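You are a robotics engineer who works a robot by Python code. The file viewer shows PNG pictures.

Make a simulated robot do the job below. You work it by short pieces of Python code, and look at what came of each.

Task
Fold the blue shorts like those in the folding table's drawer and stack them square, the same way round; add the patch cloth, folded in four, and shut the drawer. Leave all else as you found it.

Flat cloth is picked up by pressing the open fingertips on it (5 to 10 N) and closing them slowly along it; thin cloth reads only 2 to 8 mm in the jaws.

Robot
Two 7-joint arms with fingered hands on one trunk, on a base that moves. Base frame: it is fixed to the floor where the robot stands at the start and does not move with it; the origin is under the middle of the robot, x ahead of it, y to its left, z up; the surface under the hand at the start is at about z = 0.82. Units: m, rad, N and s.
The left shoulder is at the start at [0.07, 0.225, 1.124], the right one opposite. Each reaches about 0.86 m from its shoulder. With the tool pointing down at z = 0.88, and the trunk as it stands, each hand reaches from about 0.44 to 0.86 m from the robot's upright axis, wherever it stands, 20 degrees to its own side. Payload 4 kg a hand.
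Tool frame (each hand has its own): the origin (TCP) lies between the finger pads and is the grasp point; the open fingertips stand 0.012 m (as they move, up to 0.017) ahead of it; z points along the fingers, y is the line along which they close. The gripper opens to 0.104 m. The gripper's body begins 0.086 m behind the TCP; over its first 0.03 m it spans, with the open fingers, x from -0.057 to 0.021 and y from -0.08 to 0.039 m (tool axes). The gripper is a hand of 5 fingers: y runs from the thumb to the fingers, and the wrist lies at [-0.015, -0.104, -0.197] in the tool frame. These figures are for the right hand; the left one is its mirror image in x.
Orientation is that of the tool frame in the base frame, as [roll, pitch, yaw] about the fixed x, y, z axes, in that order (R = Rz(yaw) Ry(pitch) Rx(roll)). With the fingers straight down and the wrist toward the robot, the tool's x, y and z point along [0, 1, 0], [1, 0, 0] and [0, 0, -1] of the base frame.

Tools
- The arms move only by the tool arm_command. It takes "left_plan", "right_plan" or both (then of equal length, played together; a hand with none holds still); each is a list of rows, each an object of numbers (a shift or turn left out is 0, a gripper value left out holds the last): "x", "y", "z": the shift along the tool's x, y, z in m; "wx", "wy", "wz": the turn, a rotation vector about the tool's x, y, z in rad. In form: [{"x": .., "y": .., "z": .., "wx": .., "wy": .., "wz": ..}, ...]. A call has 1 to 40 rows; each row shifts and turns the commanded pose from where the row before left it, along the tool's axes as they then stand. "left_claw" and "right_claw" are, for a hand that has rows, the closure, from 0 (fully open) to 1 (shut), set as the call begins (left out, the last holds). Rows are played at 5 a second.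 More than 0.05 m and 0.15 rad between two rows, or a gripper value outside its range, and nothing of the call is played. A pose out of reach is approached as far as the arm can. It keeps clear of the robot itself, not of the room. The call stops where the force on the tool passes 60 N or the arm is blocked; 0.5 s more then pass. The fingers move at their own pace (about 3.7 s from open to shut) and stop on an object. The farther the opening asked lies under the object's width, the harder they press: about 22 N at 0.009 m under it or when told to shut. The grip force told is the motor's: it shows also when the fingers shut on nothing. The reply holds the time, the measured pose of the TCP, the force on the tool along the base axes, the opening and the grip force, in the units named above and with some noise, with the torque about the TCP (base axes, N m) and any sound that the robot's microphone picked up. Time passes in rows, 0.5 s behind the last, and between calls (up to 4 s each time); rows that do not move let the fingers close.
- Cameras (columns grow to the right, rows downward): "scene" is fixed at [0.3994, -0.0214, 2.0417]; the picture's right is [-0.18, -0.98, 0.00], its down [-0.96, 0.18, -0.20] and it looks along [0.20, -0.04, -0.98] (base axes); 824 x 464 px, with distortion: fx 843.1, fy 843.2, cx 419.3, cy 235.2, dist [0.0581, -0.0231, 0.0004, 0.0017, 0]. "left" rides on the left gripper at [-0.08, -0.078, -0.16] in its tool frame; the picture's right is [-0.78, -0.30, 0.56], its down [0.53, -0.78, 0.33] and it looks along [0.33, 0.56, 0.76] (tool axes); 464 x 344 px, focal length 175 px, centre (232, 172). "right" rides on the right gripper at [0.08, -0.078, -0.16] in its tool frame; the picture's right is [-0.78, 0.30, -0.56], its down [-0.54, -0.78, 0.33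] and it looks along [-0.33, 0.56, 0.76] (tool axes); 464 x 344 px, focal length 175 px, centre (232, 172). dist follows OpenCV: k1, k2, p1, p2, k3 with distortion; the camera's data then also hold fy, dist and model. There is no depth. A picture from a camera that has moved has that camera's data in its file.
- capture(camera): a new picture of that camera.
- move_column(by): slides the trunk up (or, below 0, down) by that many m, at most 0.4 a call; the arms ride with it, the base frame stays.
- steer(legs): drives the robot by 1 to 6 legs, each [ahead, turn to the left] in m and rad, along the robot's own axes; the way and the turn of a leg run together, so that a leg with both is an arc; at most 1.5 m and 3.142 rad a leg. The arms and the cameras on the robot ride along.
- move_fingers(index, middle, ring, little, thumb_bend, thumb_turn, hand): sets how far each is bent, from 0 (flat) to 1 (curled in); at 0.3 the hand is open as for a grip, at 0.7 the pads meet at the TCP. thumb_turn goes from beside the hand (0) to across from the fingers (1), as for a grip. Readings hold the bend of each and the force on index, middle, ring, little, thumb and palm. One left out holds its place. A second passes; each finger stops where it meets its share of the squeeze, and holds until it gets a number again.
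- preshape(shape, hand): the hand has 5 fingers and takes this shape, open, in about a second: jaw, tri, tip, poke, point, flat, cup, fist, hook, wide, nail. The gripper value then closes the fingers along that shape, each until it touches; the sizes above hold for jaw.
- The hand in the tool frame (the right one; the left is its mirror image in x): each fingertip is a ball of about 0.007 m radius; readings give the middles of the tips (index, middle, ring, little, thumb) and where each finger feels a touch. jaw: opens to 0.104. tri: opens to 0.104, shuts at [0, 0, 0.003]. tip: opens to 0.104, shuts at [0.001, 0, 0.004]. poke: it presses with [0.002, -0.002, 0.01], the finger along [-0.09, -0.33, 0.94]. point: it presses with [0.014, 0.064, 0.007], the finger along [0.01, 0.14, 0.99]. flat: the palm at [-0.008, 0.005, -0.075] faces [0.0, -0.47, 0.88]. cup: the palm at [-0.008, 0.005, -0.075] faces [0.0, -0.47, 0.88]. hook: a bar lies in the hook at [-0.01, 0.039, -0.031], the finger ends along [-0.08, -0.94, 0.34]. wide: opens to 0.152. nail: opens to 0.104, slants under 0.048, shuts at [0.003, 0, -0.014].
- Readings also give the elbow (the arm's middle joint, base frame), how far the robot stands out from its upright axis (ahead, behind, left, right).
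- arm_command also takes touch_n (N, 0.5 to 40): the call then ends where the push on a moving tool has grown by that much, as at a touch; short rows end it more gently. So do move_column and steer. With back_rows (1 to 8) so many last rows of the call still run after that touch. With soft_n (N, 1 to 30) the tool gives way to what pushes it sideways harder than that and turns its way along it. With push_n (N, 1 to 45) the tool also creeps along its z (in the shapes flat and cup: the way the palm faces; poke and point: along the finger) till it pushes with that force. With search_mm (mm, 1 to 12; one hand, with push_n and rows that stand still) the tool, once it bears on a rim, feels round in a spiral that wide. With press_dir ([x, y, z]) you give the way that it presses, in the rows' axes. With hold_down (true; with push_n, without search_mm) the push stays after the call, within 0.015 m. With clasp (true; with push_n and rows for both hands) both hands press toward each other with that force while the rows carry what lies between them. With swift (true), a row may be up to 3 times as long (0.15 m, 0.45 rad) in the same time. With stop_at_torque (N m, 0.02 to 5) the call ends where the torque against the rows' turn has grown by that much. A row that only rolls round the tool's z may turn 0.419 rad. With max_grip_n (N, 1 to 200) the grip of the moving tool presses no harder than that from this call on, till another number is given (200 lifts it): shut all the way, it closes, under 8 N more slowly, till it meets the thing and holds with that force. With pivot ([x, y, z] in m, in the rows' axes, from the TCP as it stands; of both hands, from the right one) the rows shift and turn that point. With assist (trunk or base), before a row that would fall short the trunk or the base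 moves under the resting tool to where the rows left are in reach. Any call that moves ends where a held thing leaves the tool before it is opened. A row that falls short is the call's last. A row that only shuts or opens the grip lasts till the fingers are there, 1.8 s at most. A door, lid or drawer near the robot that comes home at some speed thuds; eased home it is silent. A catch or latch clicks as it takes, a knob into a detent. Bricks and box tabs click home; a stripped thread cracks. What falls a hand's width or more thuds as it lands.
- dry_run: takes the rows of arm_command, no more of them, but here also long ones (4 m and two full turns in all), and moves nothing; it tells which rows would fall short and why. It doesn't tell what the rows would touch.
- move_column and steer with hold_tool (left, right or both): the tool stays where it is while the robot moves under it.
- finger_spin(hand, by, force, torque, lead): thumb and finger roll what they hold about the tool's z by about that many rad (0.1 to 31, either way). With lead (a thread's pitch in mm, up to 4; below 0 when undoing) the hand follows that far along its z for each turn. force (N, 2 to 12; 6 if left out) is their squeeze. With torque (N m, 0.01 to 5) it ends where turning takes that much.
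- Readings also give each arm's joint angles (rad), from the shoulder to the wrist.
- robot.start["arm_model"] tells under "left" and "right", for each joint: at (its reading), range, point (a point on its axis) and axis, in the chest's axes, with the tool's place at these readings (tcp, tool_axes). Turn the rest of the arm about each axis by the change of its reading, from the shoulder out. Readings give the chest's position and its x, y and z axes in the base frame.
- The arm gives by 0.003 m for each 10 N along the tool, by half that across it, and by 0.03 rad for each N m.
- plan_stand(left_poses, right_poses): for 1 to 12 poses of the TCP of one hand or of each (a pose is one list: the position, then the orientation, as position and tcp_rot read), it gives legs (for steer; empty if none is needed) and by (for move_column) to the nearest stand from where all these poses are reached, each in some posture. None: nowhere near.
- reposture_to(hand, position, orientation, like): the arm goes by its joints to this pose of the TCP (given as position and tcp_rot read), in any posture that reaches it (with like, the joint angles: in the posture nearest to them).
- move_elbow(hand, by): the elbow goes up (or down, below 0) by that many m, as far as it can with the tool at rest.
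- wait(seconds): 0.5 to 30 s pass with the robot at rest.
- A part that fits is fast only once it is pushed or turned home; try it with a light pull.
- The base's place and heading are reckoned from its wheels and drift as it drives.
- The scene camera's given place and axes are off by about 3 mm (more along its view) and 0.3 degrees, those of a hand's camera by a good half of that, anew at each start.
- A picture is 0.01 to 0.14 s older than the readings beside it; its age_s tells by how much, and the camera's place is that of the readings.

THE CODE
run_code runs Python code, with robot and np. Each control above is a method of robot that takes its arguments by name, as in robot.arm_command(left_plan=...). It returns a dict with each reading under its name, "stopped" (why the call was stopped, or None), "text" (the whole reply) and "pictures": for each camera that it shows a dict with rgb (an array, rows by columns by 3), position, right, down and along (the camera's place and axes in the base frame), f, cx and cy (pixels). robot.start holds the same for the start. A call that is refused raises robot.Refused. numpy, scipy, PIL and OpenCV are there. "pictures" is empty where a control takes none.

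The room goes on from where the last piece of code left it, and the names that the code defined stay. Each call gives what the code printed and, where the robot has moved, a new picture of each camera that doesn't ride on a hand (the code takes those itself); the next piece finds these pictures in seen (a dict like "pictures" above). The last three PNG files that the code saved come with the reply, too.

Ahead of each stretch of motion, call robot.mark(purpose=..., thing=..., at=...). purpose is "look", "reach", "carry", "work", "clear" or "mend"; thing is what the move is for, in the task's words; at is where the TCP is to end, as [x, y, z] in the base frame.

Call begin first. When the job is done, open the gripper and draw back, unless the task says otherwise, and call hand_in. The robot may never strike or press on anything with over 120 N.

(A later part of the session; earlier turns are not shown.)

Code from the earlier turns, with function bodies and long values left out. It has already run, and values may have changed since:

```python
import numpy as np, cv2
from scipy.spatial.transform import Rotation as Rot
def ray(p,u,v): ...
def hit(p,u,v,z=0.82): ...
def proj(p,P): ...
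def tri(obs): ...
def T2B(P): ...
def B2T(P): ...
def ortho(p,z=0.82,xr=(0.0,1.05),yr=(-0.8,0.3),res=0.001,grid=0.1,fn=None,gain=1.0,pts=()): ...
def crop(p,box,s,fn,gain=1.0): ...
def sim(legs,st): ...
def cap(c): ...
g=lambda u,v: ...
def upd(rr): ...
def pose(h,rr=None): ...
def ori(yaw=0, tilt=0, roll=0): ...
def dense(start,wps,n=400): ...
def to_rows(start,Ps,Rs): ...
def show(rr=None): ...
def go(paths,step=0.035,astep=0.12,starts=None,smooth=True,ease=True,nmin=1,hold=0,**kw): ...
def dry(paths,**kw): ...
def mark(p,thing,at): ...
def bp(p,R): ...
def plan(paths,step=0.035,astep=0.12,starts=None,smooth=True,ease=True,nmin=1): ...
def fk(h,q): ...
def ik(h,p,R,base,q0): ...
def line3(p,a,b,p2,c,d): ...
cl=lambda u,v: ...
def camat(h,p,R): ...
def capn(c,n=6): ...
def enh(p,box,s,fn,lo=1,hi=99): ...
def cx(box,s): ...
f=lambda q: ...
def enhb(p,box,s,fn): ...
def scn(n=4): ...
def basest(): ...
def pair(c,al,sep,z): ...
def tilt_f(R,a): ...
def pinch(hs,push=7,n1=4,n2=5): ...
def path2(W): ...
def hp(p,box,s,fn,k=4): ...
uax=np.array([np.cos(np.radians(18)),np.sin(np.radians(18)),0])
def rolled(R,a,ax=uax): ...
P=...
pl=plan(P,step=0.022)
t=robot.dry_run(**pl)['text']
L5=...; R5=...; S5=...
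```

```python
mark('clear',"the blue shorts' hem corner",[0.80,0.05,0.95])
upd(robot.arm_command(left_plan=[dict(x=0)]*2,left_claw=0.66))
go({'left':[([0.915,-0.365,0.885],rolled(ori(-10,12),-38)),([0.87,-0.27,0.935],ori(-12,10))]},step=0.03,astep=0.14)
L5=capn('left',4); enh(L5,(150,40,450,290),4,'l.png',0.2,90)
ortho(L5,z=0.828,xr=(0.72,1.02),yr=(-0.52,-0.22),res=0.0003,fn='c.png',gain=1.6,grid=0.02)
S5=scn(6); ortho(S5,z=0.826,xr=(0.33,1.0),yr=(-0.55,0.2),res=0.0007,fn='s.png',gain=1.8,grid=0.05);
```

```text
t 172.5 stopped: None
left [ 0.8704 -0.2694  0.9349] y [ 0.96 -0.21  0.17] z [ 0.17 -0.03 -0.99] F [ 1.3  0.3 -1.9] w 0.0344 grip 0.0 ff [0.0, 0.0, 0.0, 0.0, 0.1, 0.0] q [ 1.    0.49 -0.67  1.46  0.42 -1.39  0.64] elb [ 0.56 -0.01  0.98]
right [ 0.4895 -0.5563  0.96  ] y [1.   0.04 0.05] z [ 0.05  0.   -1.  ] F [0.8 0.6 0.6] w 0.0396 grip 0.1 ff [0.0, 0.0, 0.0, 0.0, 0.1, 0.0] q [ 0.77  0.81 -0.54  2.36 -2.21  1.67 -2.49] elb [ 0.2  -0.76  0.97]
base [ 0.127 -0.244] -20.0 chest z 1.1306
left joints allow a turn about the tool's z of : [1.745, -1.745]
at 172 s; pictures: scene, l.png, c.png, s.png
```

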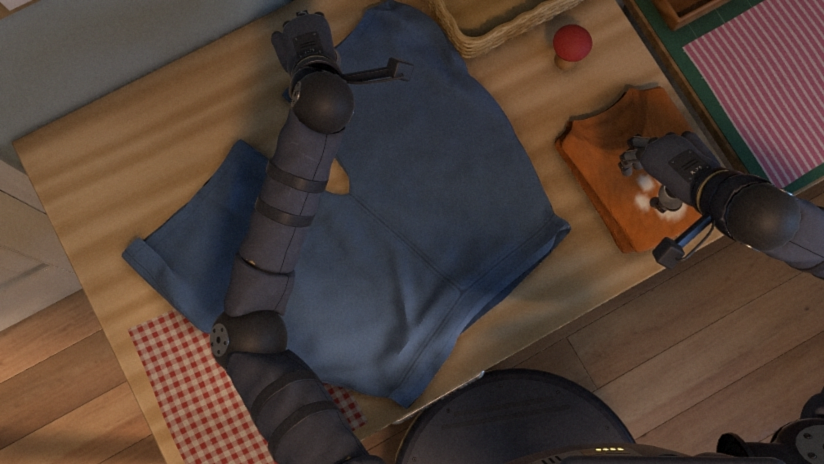

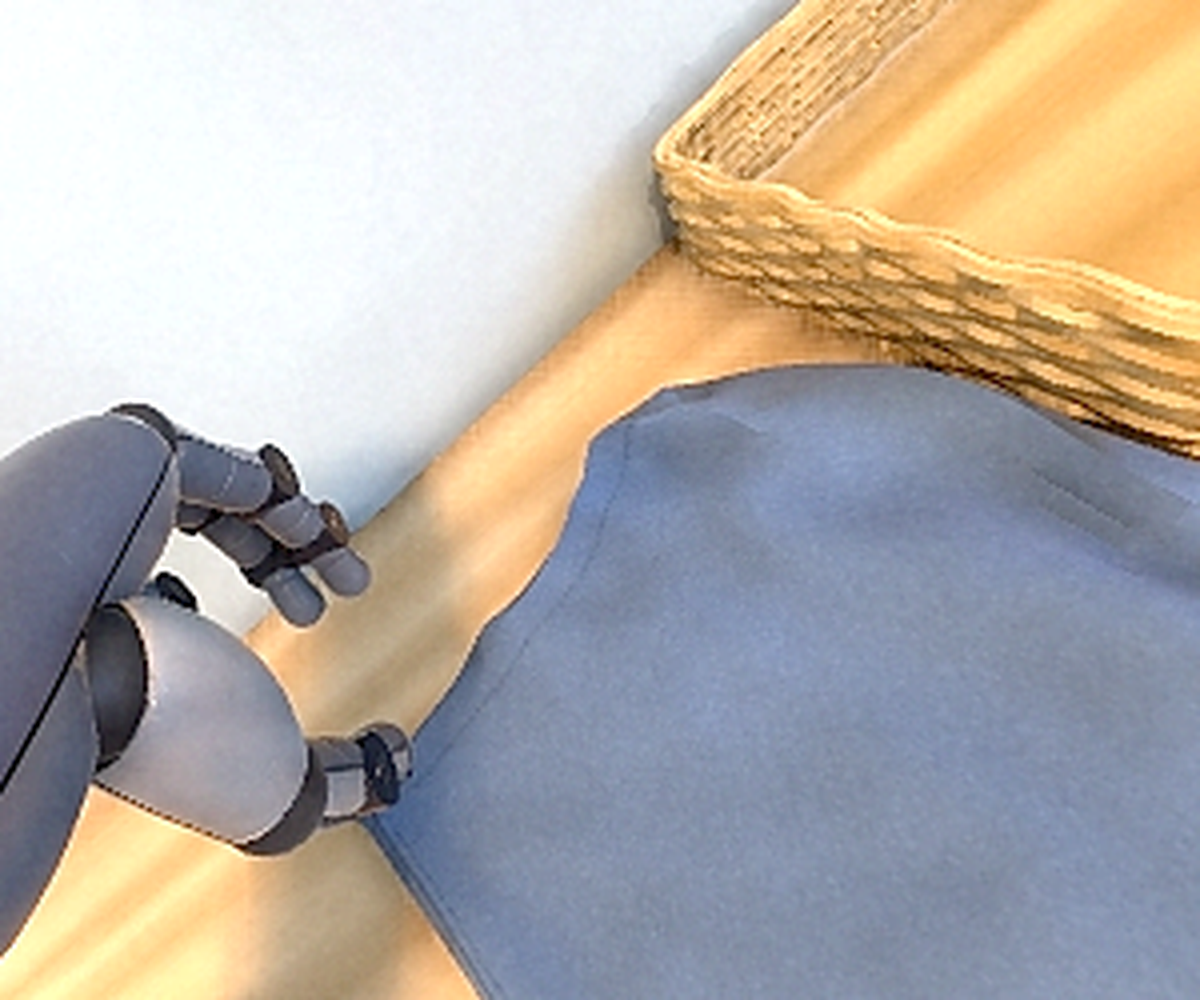

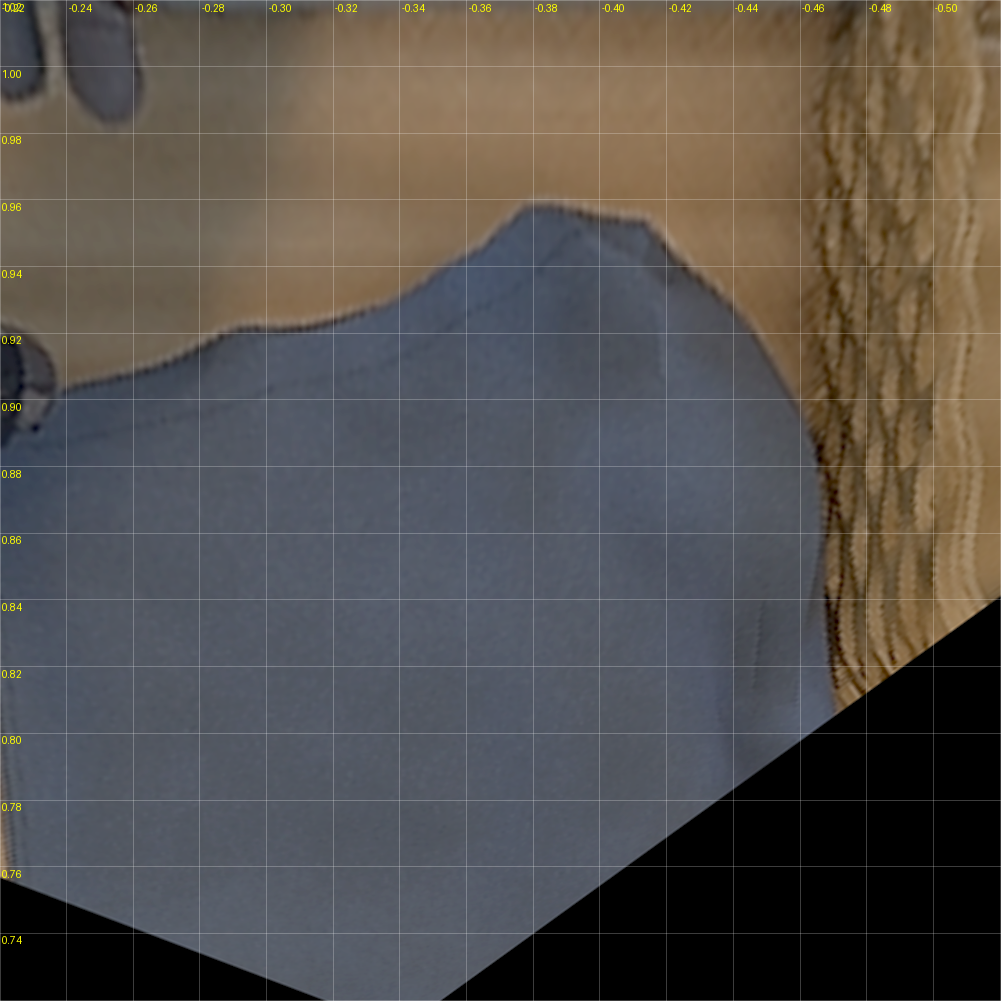

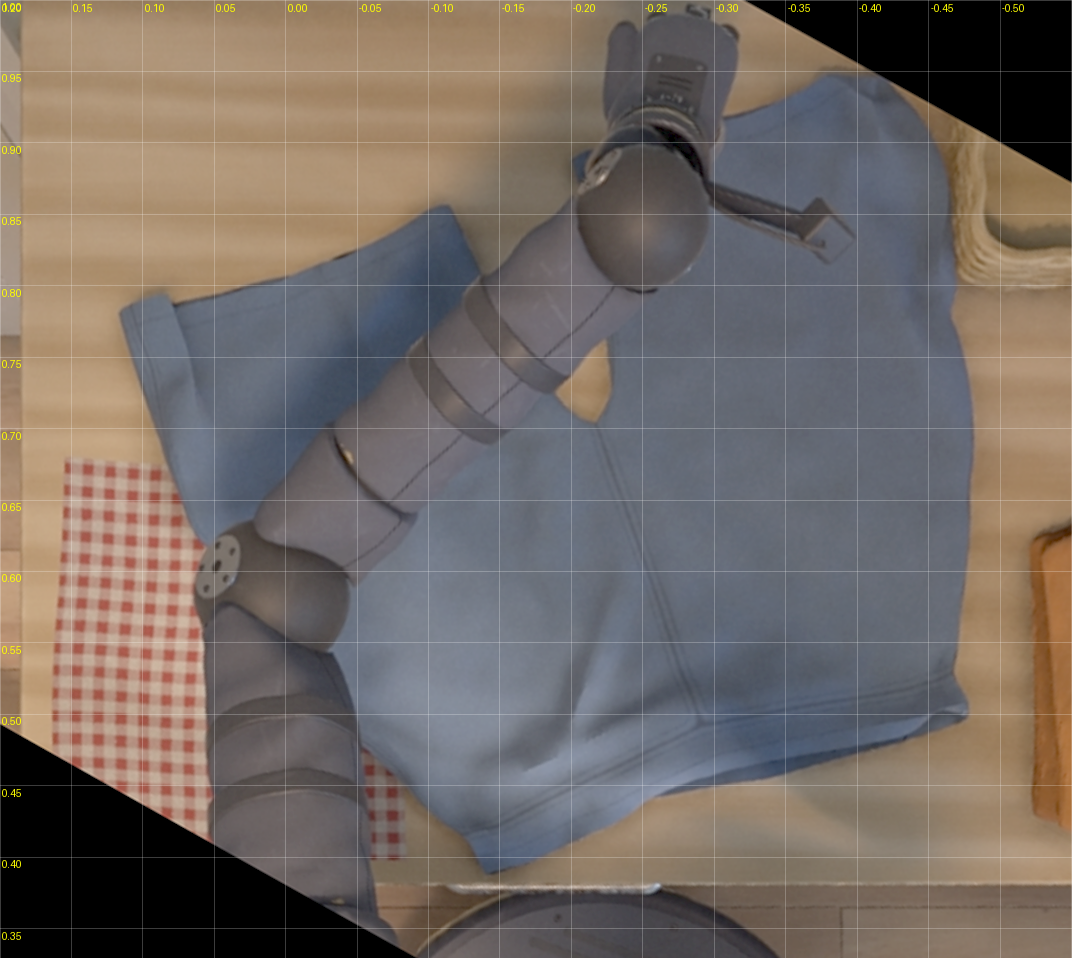

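```python
mark('reach',"the blue shorts' left hem corner",[0.765,0.10,0.835])
go({'left':[([0.81,-0.05,0.94],ori(-35,6)),([0.768,0.10,0.885],ori(-58,2))]})
L5=capn('left',4); enh(L5,(150,40,450,290),4,'l.png',0.2,90)
ortho(L5,z=0.828,xr=(0.62,0.88),yr=(-0.06,0.2),res=0.0003,fn='c.png',gain=1.6,grid=0.02)
S5=scn(6); ortho(S5,z=0.826,xr=(0.33,1.0),yr=(-0.55,0.2),res=0.0007,fn='s.png',gain=1.8,grid=0.05)
qRf=np.array([1.08,0.5,-0.9,2.0,0.9,-1.4,0.0])
for base in [basest(),(0.127,-0.244,-35,1.13)]:
  for n,p_,O in [('hover',[0.41,-0.19,0.95],ori(95)),('pick',[0.405,-0.15,0.834],ori(100)),('mid',[0.45,-0.31,1.0],ori(104,10)),('place',[0.50,-0.46,0.845],ori(105,30))]:
    q,e1,e2,pts=ik('right',p_,O,base,qRf); print(n,q.round(2),round(e1,4),round(e2,3),'elb',pts[3].round(2),'wr',pts[5].round(2))
```

```text
t 175.5 stopped: None
left [0.7682 0.1002 0.8844] y [ 0.53 -0.85  0.04] z [ 0.02 -0.04 -1.  ] F [ 0.8 -0.8 -1.5] w 0.0344 grip 0.1 ff [0.0, 0.0, 0.0, 0.0, 0.0, 0.0] q [ 0.24  1.28 -0.04  1.34  1.79 -1.27 -0.93] elb [0.41 0.23 1.04]
right [ 0.4895 -0.5562  0.96  ] y [1.   0.04 0.05] z [ 0.05  0.   -1.  ] F [0.8 0.5 0.2] w 0.0396 grip 0.0 ff [0.0, 0.0, 0.0, 0.0, 0.1, 0.0] q [ 0.77  0.81 -0.54  2.36 -2.21  1.67 -2.49] elb [ 0.2  -0.76  0.97]
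base [ 0.127 -0.244] -20.0 chest z 1.1303
left joints allow a turn about the tool's z of : [1.92, -3.665]
hover [ 1.06 -0.03 -1.13  2.04  1.34 -1.53 -0.12] 0.0 0.0 elb [ 0.4  -0.55  0.98] wr [ 0.43 -0.29  1.15]
pick [ 0.86 -0.05 -1.34  1.89  1.15 -1.38 -0.35] 0.0 0.0 elb [ 0.36 -0.53  0.92] wr [ 0.44 -0.25  1.03]
mid [ 1.01  0.22 -0.79  1.97  1.73 -1.65 -0.54] 0.0 0.0 elb [ 0.36 -0.63  0.97] wr [ 0.5  -0.44  1.18]
place [ 0.63  0.38 -0.5   1.46  1.83 -1.85 -1.36] 0.0 0.001 elb [ 0.26 -0.65  0.89] wr [ 0.56 -0.64  0.96]
hover [ 1.06 -0.27 -1.2   1.85  1.38 -1.54 -0.31] 0.0 0.0 elb [ 0.34 -0.54  0.98] wr [ 0.43 -0.29  1.15]
pick [ 0.84 -0.28 -1.41  1.71  1.21 -1.41 -0.53] 0.0 0.0 elb [ 0.31 -0.51  0.92] wr [ 0.44 -0.25  1.03]
mid [ 1.06 -0.08 -0.88  1.73  1.7  -1.73 -0.7 ] 0.0 0.001 elb [ 0.32 -0.6   0.98] wr [ 0.5  -0.44  1.18]
place [ 0.81  0.05 -0.65  1.14  1.72 -1.93 -1.48] 0.0 0.001 elb [ 0.26 -0.62  0.91] wr [ 0.56 -0.64  0.96]
at 175 s; pictures: scene, l.png, c.png, s.png
```

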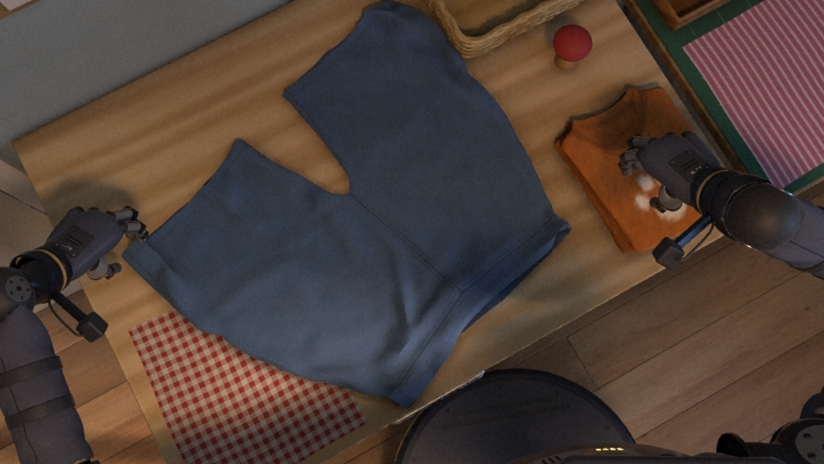

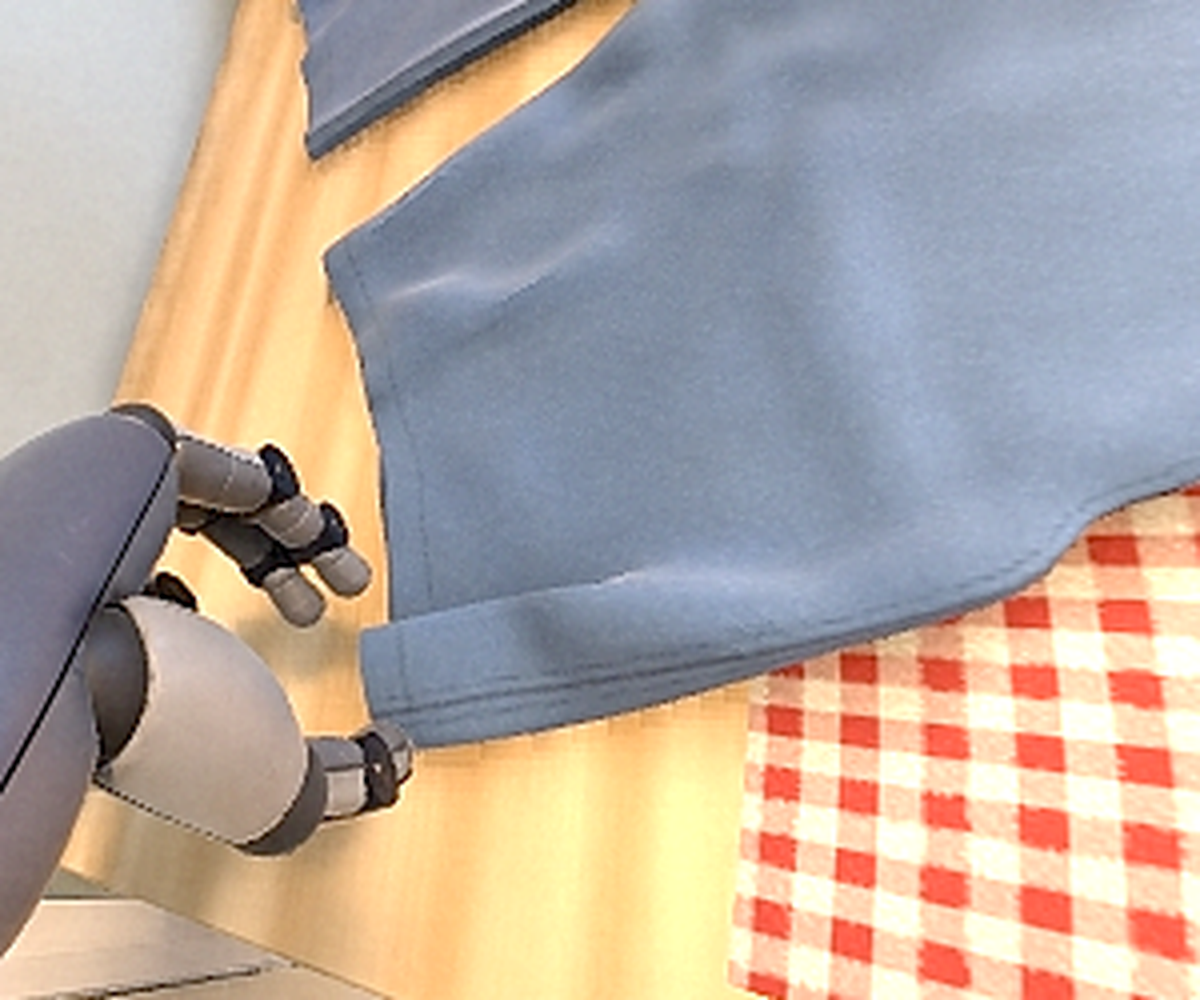

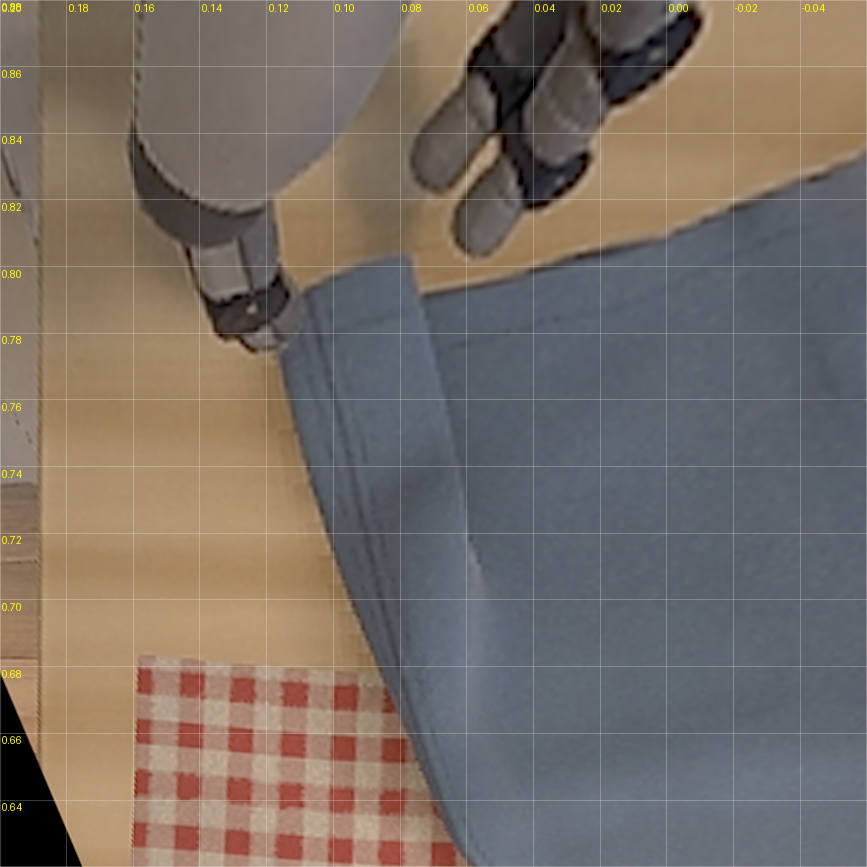

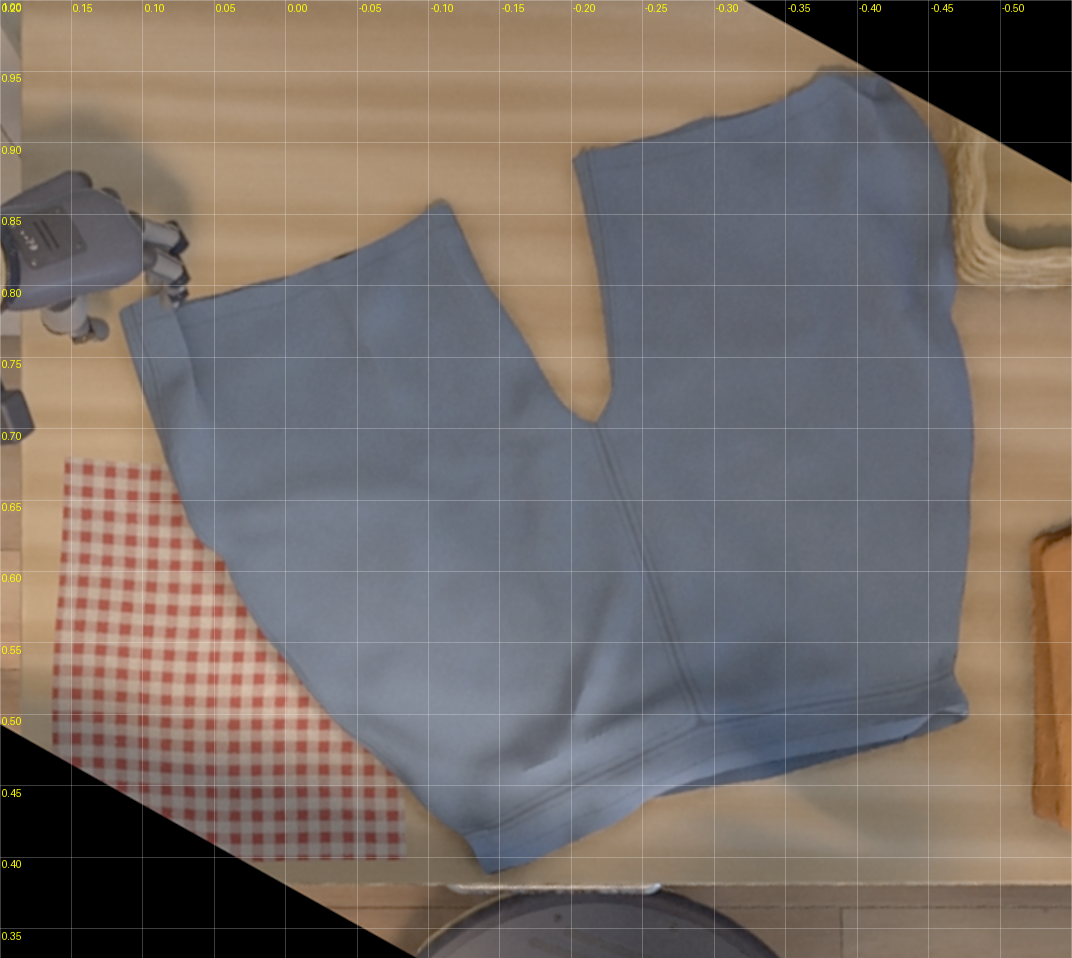

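```python
mark('reach',"the blue shorts' left waistband corner",[0.407,-0.15,0.835])
tgt=bp([0.415,-0.175,0.92],ori(97))
try:
    upd(robot.reposture_to(hand='right',position=tgt[:3],orientation=tgt[3:],like=[1.05,0.05,-1.15,2.0,1.3,-1.5,-0.15])); show()
    R5=capn('right',4); crop(R5,None,2.6,'r.png',1.5)
    ortho(R5,z=0.826,xr=(0.34,0.58),yr=(-0.3,-0.04),res=0.0003,fn='c.png',gain=1.6,grid=0.02)
except robot.Refused as e: print('refused',e)
```

```text
t 180.7 stopped: None
left [0.7681 0.0999 0.8844] y [ 0.53 -0.85  0.04] z [ 0.02 -0.03 -1.  ] F [-0.6  0.1 -1.4] w 0.0344 grip 0.2 ff [0.1, 0.0, 0.0, 0.0, 0.0, 0.0] q [ 0.24  1.29 -0.05  1.34  1.79 -1.27 -0.92] elb [0.41 0.23 1.04]
right [ 0.4149 -0.1745  0.9199] y [-0.12  0.99  0.  ] z [ 0.  0. -1.] F [ 1.9 -0.2  0.3] w 0.0396 grip 0.0 ff [0.1, 0.1, 0.1, 0.1, 0.0, 0.0] q [ 1.3   0.03 -1.41  1.97  1.47 -1.17 -0.14] elb [ 0.42 -0.58  1.04]
base [ 0.127 -0.244] -20.0 chest z 1.1296
at 181 s; pictures: scene, r.png, c.png
```

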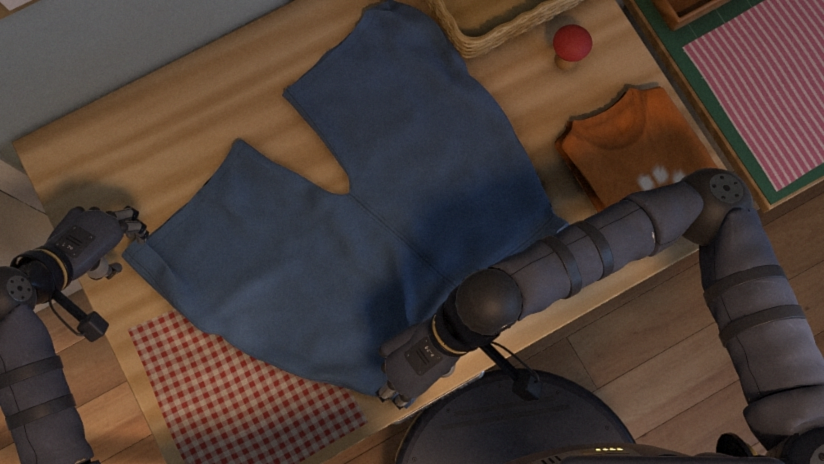

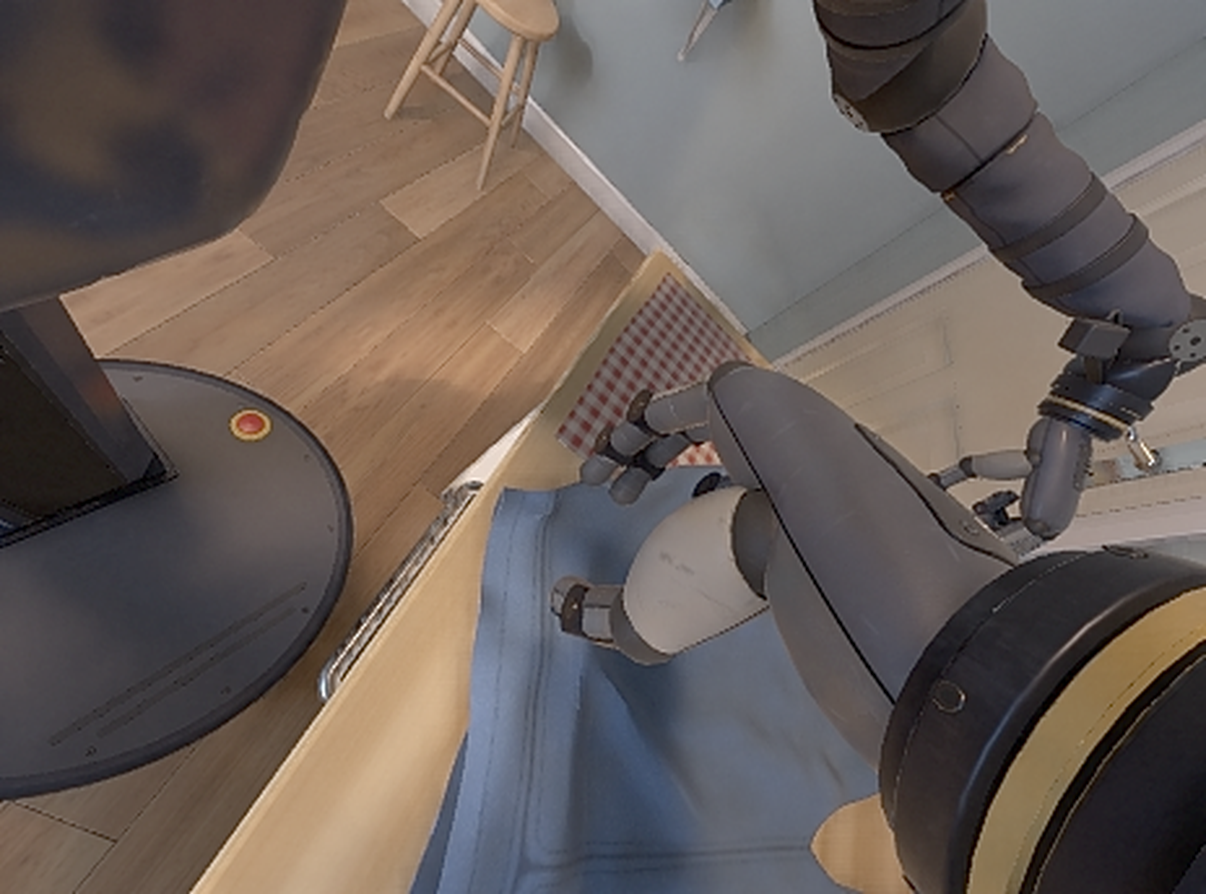

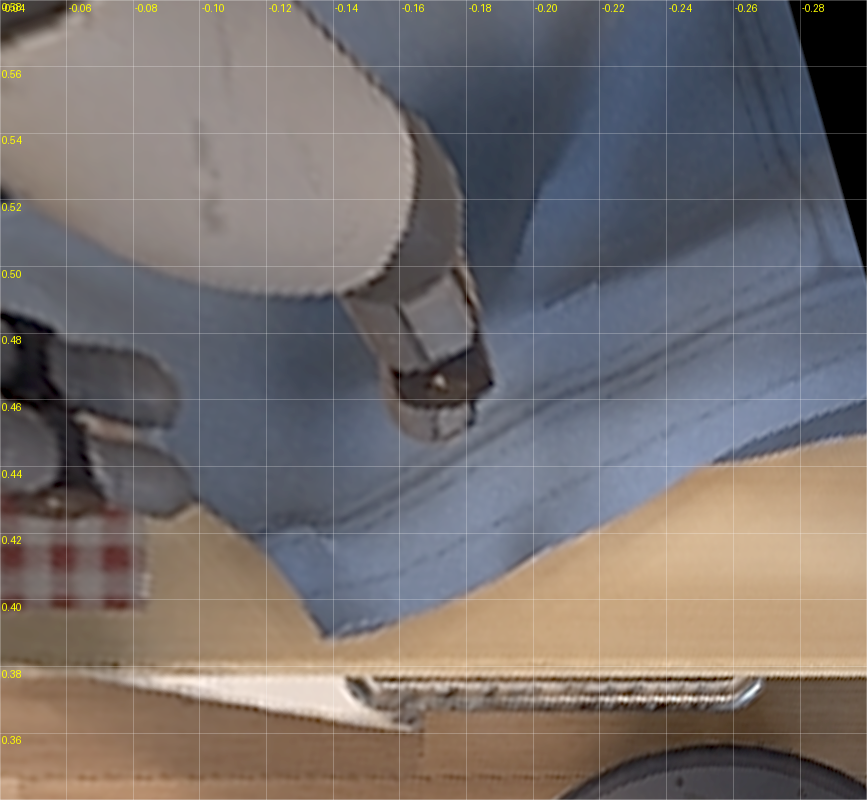

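```python
go({'left':[([0.768,0.097,0.862],ori(-66,1)),([0.768,0.096,0.840],ori(-68,0))],
    'right':[([0.411,-0.141,0.872],ori(108)),([0.410,-0.138,0.8355],ori(110))]},step=0.022,left_claw=0.61,right_claw=0.67)
upd(robot.arm_command(left_plan=[dict(x=0)]*3,left_claw=1.0))
pinch(['right'],push=7,n1=3,n2=4)
L5=capn('left',3); crop(L5,(150,100,400,344),4,'l.png',1.4)
R5=capn('right',3); crop(R5,(120,100,370,344),4,'r.png',1.5)
```

```text
t 182.3 stopped: None
left [0.7687 0.0964 0.8394] y [ 0.38 -0.93  0.  ] z [ 0.  0. -1.] F [-0.1  0.3 -0.7] w 0.0396 grip 0.1 ff [0.0, 0.0, 0.1, 0.1, 0.1, 0.0] q [ 0.38  1.18 -0.17  1.22  1.73 -1.36 -1.14] elb [0.43 0.21 1.02]
right [ 0.4102 -0.1387  0.8352] y [-0.34  0.94 -0.  ] z [-0. -0. -1.] F [1.1 1.5 1.4] w 0.0336 grip 0.1 ff [0.0, 0.0, 0.1, 0.0, 0.0, 0.0] q [ 1.2  -0.09 -1.58  1.77  1.5  -1.09 -0.48] elb [ 0.42 -0.54  1.01]
base [ 0.127 -0.244] -20.0 chest z 1.1299
left joints allow a turn about the tool's z of : [1.745, -3.316]
right joints allow a turn about the tool's z of : [1.222, -0.873]
down [('right', array([ 0.41  , -0.1384,  0.8337]), [0.3, 0.7, 6.4])]
t 189.4 stopped: None
left [0.7682 0.0962 0.8403] y [ 0.38 -0.93  0.  ] z [ 0.01  0.   -1.  ] F [ 0.4  1.1 -0.7] w 0.0 grip 21.5 ff [0.0, 0.0, 0.0, 0.1, 0.0, 0.0] q [ 0.38  1.18 -0.16  1.22  1.73 -1.36 -1.14] elb [0.43 0.21 1.02]
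right [ 0.4105 -0.1384  0.8334] y [-0.34  0.94 -0.  ] z [ 0. -0. -1.] F [ 1.5 -0.1  8.3] w 0.0 grip 21.6 ff [0.0, 0.1, 0.0, 0.1, 0.1, 0.0] q [ 1.19 -0.09 -1.58  1.76  1.49 -1.08 -0.49] elb [ 0.42 -0.54  1.01]
base [ 0.127 -0.244] -20.0 chest z 1.13
left_mean force : [-0.11, 0.8, -0.64]
right_mean force : [1.22, 0.76, 7.21]
right joints allow a turn about the tool's z of : [1.222, -0.873]
right [[0.0101, -0.0014, 0.0025], [-0.0079, -0.0001, 0.0036], [-0.0256, -0.0058, -0.0648], [-0.0366, -0.0049, -0.0699], [0.0008, -0.0118, 0.003]]
at 189 s; pictures: scene, l.png, r.png
```

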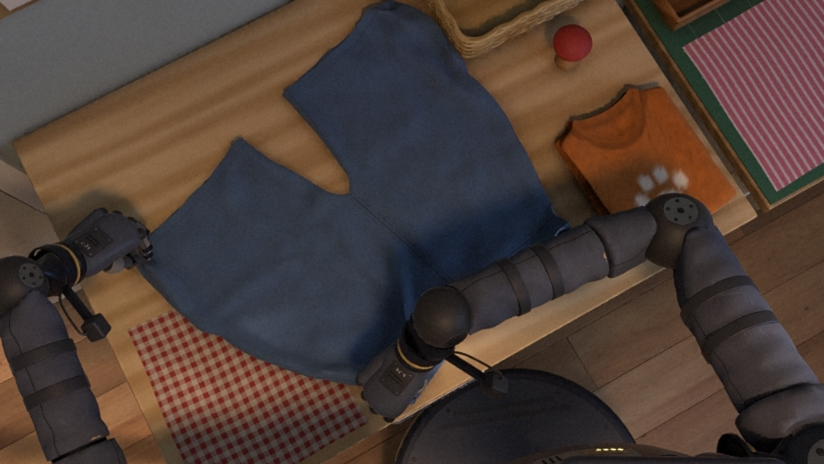

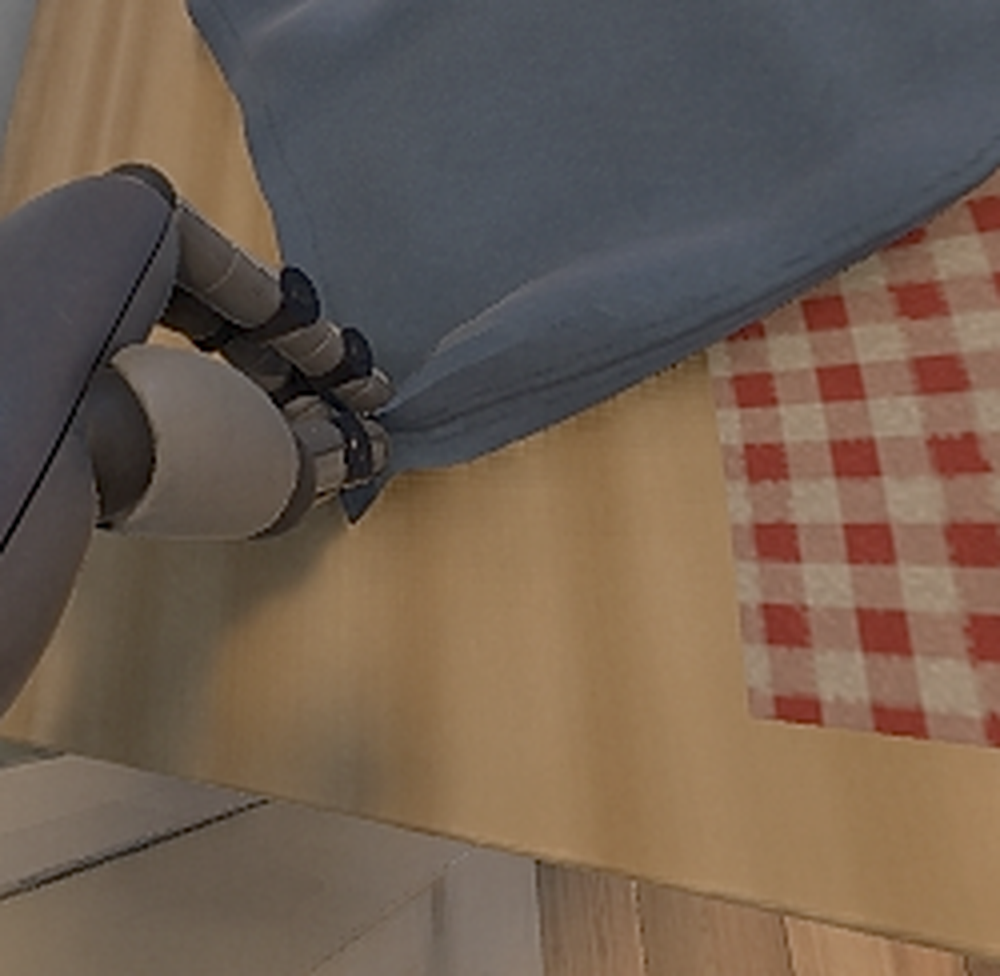

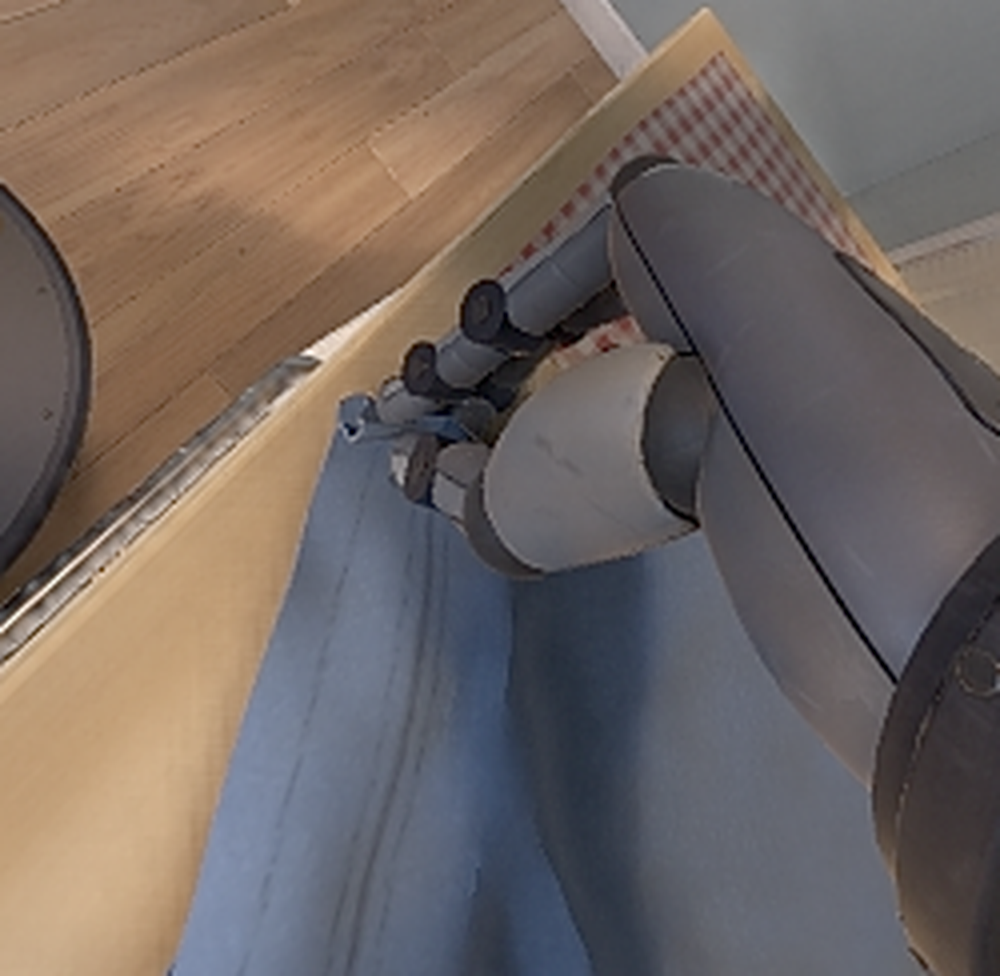

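```python
AL=19.4; W0=np.array([0.458,-0.303,0.]); U=np.array([np.cos(np.radians(AL)),np.sin(np.radians(AL)),0]); V=np.array([-U[1],U[0],0]); Z=np.array([0,0,1.])
def loc(u,v,z): return W0+u*U+v*V+z*Z
def fold1(x):
    s=(1-x)/2; hh=0.88*(1-abs(x)**1.6)
    far=loc(0.425+(0.418-0.425)*s, x*(0.273 if x>0 else 0.25), 0.840+(0.852-0.840)*s+0.262*hh)
    near=loc(0.008+(0.002-0.008)*s, x*(0.171 if x>0 else 0.166), 0.8345+(0.846-0.8345)*s+0.165*hh)
    Ol=rolled(ori(-68+10*s,0),-27*s,V); Or=ori(110-4*s,18*s)
    return (far,Ol),(near,Or)
xs=[0.93,0.75,0.5,0.25,0,-0.25,-0.5,-0.75,-0.92,-1]
F=[fold1(x) for x in xs]
for f in F: print(f[0][0].round(3),f[1][0].round(3),round(np.linalg.norm(f[0][0]-f[1][0]),3))
P={'left':[f[0] for f in F],'right':[f[1] for f in F]}
pl=plan(P,step=0.028); t=robot.dry_run(**pl)['text']; print(len(pl['left_plan']),t)
if 'every row is in reach' in t:
    mark('work',"the blue shorts",F[-1][0][0])
    go({'left':P['left'][:6],'right':P['right'][:6]},step=0.028)
    L5=capn('left',3); crop(L5,None,2.6,'l.png',1.5)
    R5=capn('right',3); crop(R5,None,2.6,'r.png',1.5)
```

```text
[0.774 0.078 0.866] [ 0.413 -0.15   0.851] 0.428
[0.79  0.031 0.927] [ 0.422 -0.18   0.89 ] 0.425
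[ 0.812 -0.034  0.998] [ 0.436 -0.22   0.935] 0.425
[ 0.834 -0.098  1.05 ] [ 0.449 -0.261  0.968] 0.425
[ 0.856 -0.163  1.077] [ 0.463 -0.301  0.985] 0.426
[ 0.876 -0.222  1.053] [ 0.476 -0.341  0.971] 0.425
[ 0.895 -0.281  1.004] [ 0.489 -0.38   0.94 ] 0.423
[ 0.915 -0.341  0.936] [ 0.502 -0.42   0.898] 0.423
[ 0.929 -0.381  0.88 ] [ 0.511 -0.446  0.864] 0.423
[ 0.935 -0.4    0.852] [ 0.515 -0.459  0.846] 0.424
27 every row is in reach
left fingertips at the last pose, as now bent (base frame): [[1.015, -0.089, 0.843], [1.023, -0.075, 0.851], [1.001, -0.079, 0.919], [1.005, -0.071, 0.93], [1.01, -0.076, 0.846]]
right fingertips at the last pose, as now bent (base frame): [[0.627, -0.277, 0.84], [0.641, -0.266, 0.839], [0.67, -0.277, 0.903], [0.68, -0.272, 0.908], [0.641, -0.28, 0.836]]
t 193.3 stopped: None
left [ 0.8764 -0.2229  1.0513] y [ 0.47 -0.88  0.04] z [ 0.27  0.1  -0.96] F [-1.7  1.7 -0.7] w 0.0 grip 22.7 ff [0.0, 0.0, 0.0, 0.0, 0.1, 0.0] q [ 1.29  0.59 -0.63  1.27  1.03 -1.46 -0.45] elb [0.58 0.01 1.07]
right [ 0.4767 -0.341   0.9675] y [-0.3   0.94  0.19] z [-0.06  0.18 -0.98] F [0.2 1.2 1.5] w 0.0 grip 22.1 ff [0.0, 0.0, 0.0, 0.1, 0.1, 0.0] q [ 1.25  0.44 -1.14  1.84  2.01 -1.38 -0.88] elb [ 0.35 -0.7   1.04]
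base [ 0.127 -0.244] -20.0 chest z 1.1297
left joints allow a turn about the tool's z of : [0.873, -1.92]
right joints allow a turn about the tool's z of : [4.189, -2.443]
at 194 s; pictures: scene, l.png, r.png
```

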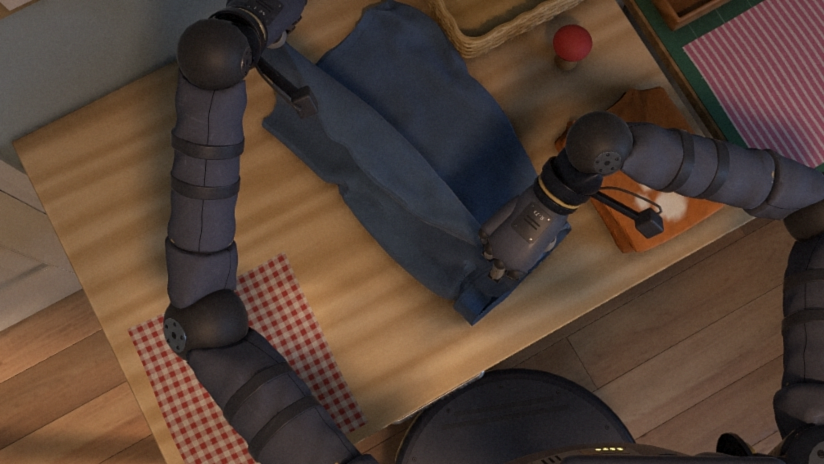

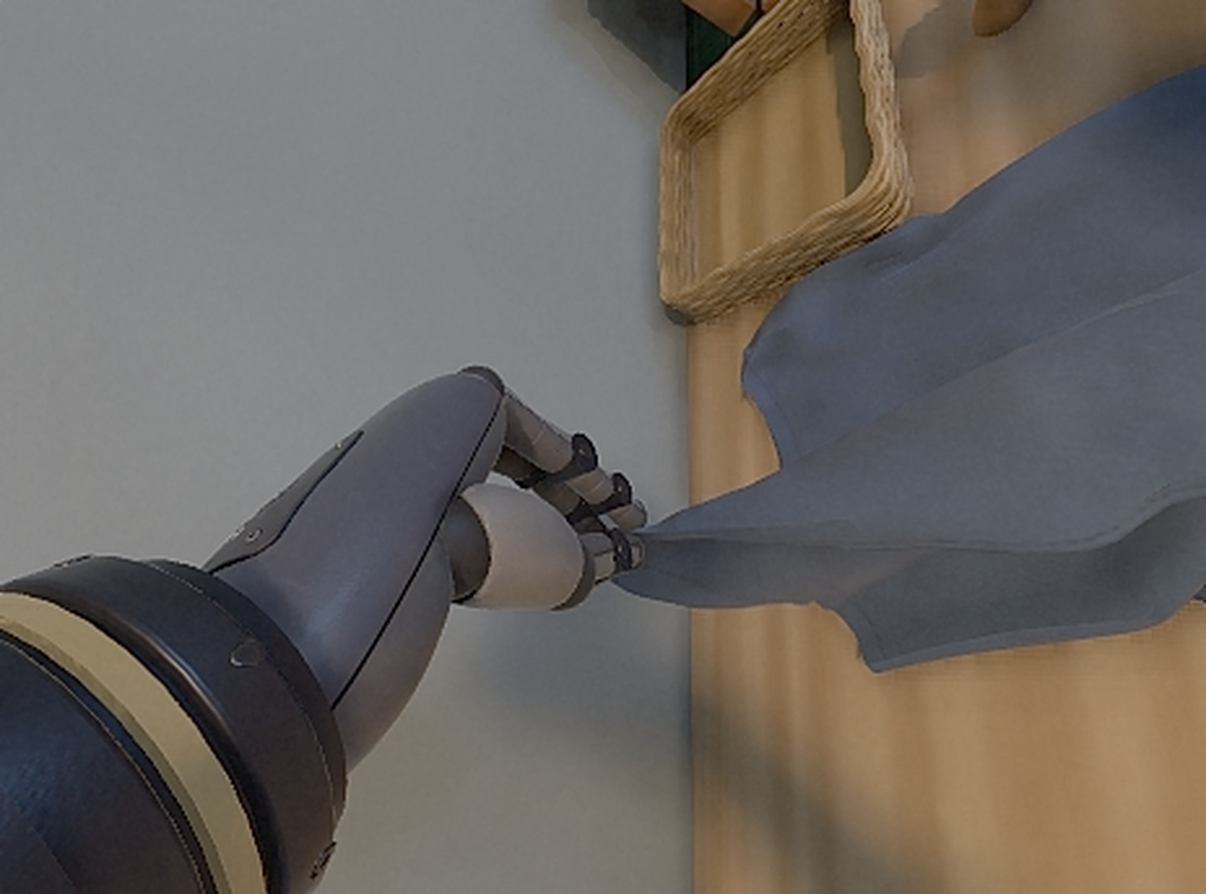

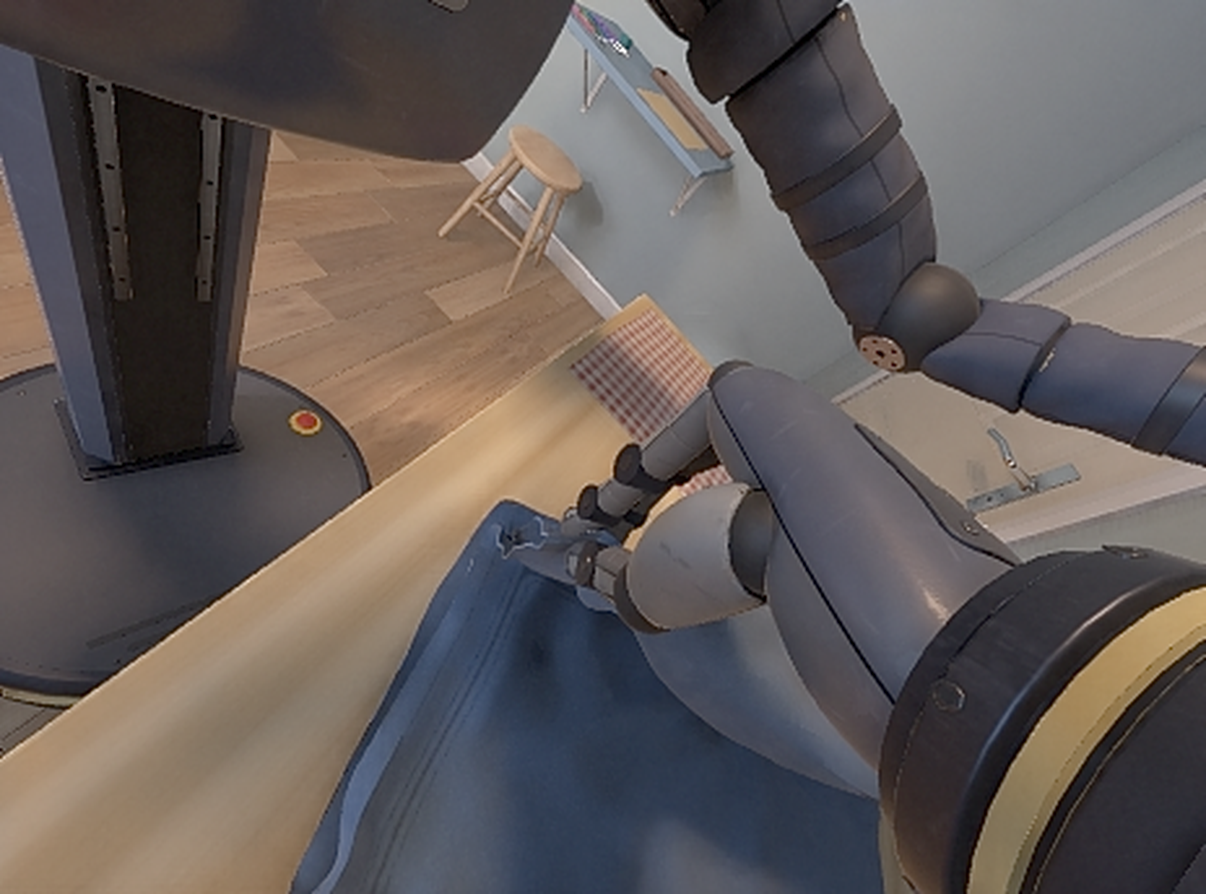

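```python
def f1(uf,vf,zf,un,vn,zn,s): return (loc(uf,vf,zf),rolled(ori(-68+10*s,0),-27*s,V)),(loc(un,vn,zn),ori(110-4*s,18*s))
F=[f1(0.425,-0.14,1.005,-0.002,-0.092,0.95,0.75),f1(0.424,-0.215,0.935,-0.004,-0.142,0.905,0.9),f1(0.423,-0.252,0.885,-0.004,-0.163,0.87,1),f1(0.422,-0.252,0.853,-0.002,-0.166,0.847,1)]
P={'left':[f[0] for f in F],'right':[f[1] for f in F]}
for f in F: print(f[0][0].round(3),f[1][0].round(3),round(np.linalg.norm(f[0][0]-f[1][0]),3))
pl=plan(P,step=0.024); t=robot.dry_run(**pl)['text']; print(len(pl['left_plan']),t)
if 'every row is in reach' in t:
    go(P,step=0.024,hold=1)
    L5=capn('left',3); crop(L5,None,2.6,'l.png',1.5)
    R5=capn('right',3); crop(R5,None,2.6,'r.png',1.5)
    S5=scn(6); ortho(S5,z=0.83,xr=(0.33,1.0),yr=(-0.6,0.05),res=0.0007,fn='s.png',gain=1.9,grid=0.05)
```

```text
[ 0.905 -0.294  1.005] [ 0.487 -0.39   0.95 ] 0.433
[ 0.929 -0.365  0.935] [ 0.501 -0.438  0.905] 0.435
[ 0.941 -0.4    0.885] [ 0.508 -0.458  0.87 ] 0.436
[ 0.94  -0.401  0.853] [ 0.511 -0.46   0.847] 0.433
14 every row is in reach
left fingertips at the last pose, as now bent (base frame): [[1.02, -0.089, 0.847], [1.028, -0.074, 0.855], [1.006, -0.078, 0.923], [1.009, -0.071, 0.934], [1.015, -0.075, 0.85]]
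right fingertips at the last pose, as now bent (base frame): [[0.624, -0.278, 0.844], [0.637, -0.268, 0.843], [0.666, -0.28, 0.908], [0.676, -0.274, 0.913], [0.636, -0.282, 0.84]]
t 197.6 stopped: None
left [ 0.9405 -0.4009  0.854 ] y [ 0.51 -0.86  0.1 ] z [ 0.43  0.15 -0.89] F [-1.6  1.1 -1.2] w 0.0 grip 21.9 ff [0.1, 0.0, 0.1, 0.0, 0.0, 0.1] q [ 1.2   0.1  -0.82  0.62  0.62 -0.78 -0.41] elb [ 0.57 -0.14  1.02]
right [ 0.5106 -0.4595  0.8463] y [-0.26  0.91  0.31] z [-0.09  0.3  -0.95] F [ 0.6 -0.2  2.1] w 0.0 grip 22.0 ff [0.0, 0.0, 0.0, 0.0, 0.1, 0.0] q [ 1.    0.61 -1.11  1.52  2.05 -1.49 -1.41] elb [ 0.28 -0.72  0.99]
base [ 0.127 -0.244] -20.0 chest z 1.13
left joints allow a turn about the tool's z of : [0.175, -1.222]
right joints allow a turn about the tool's z of : [3.84, -1.92]
at 198 s; pictures: scene, l.png, r.png, s.png
```

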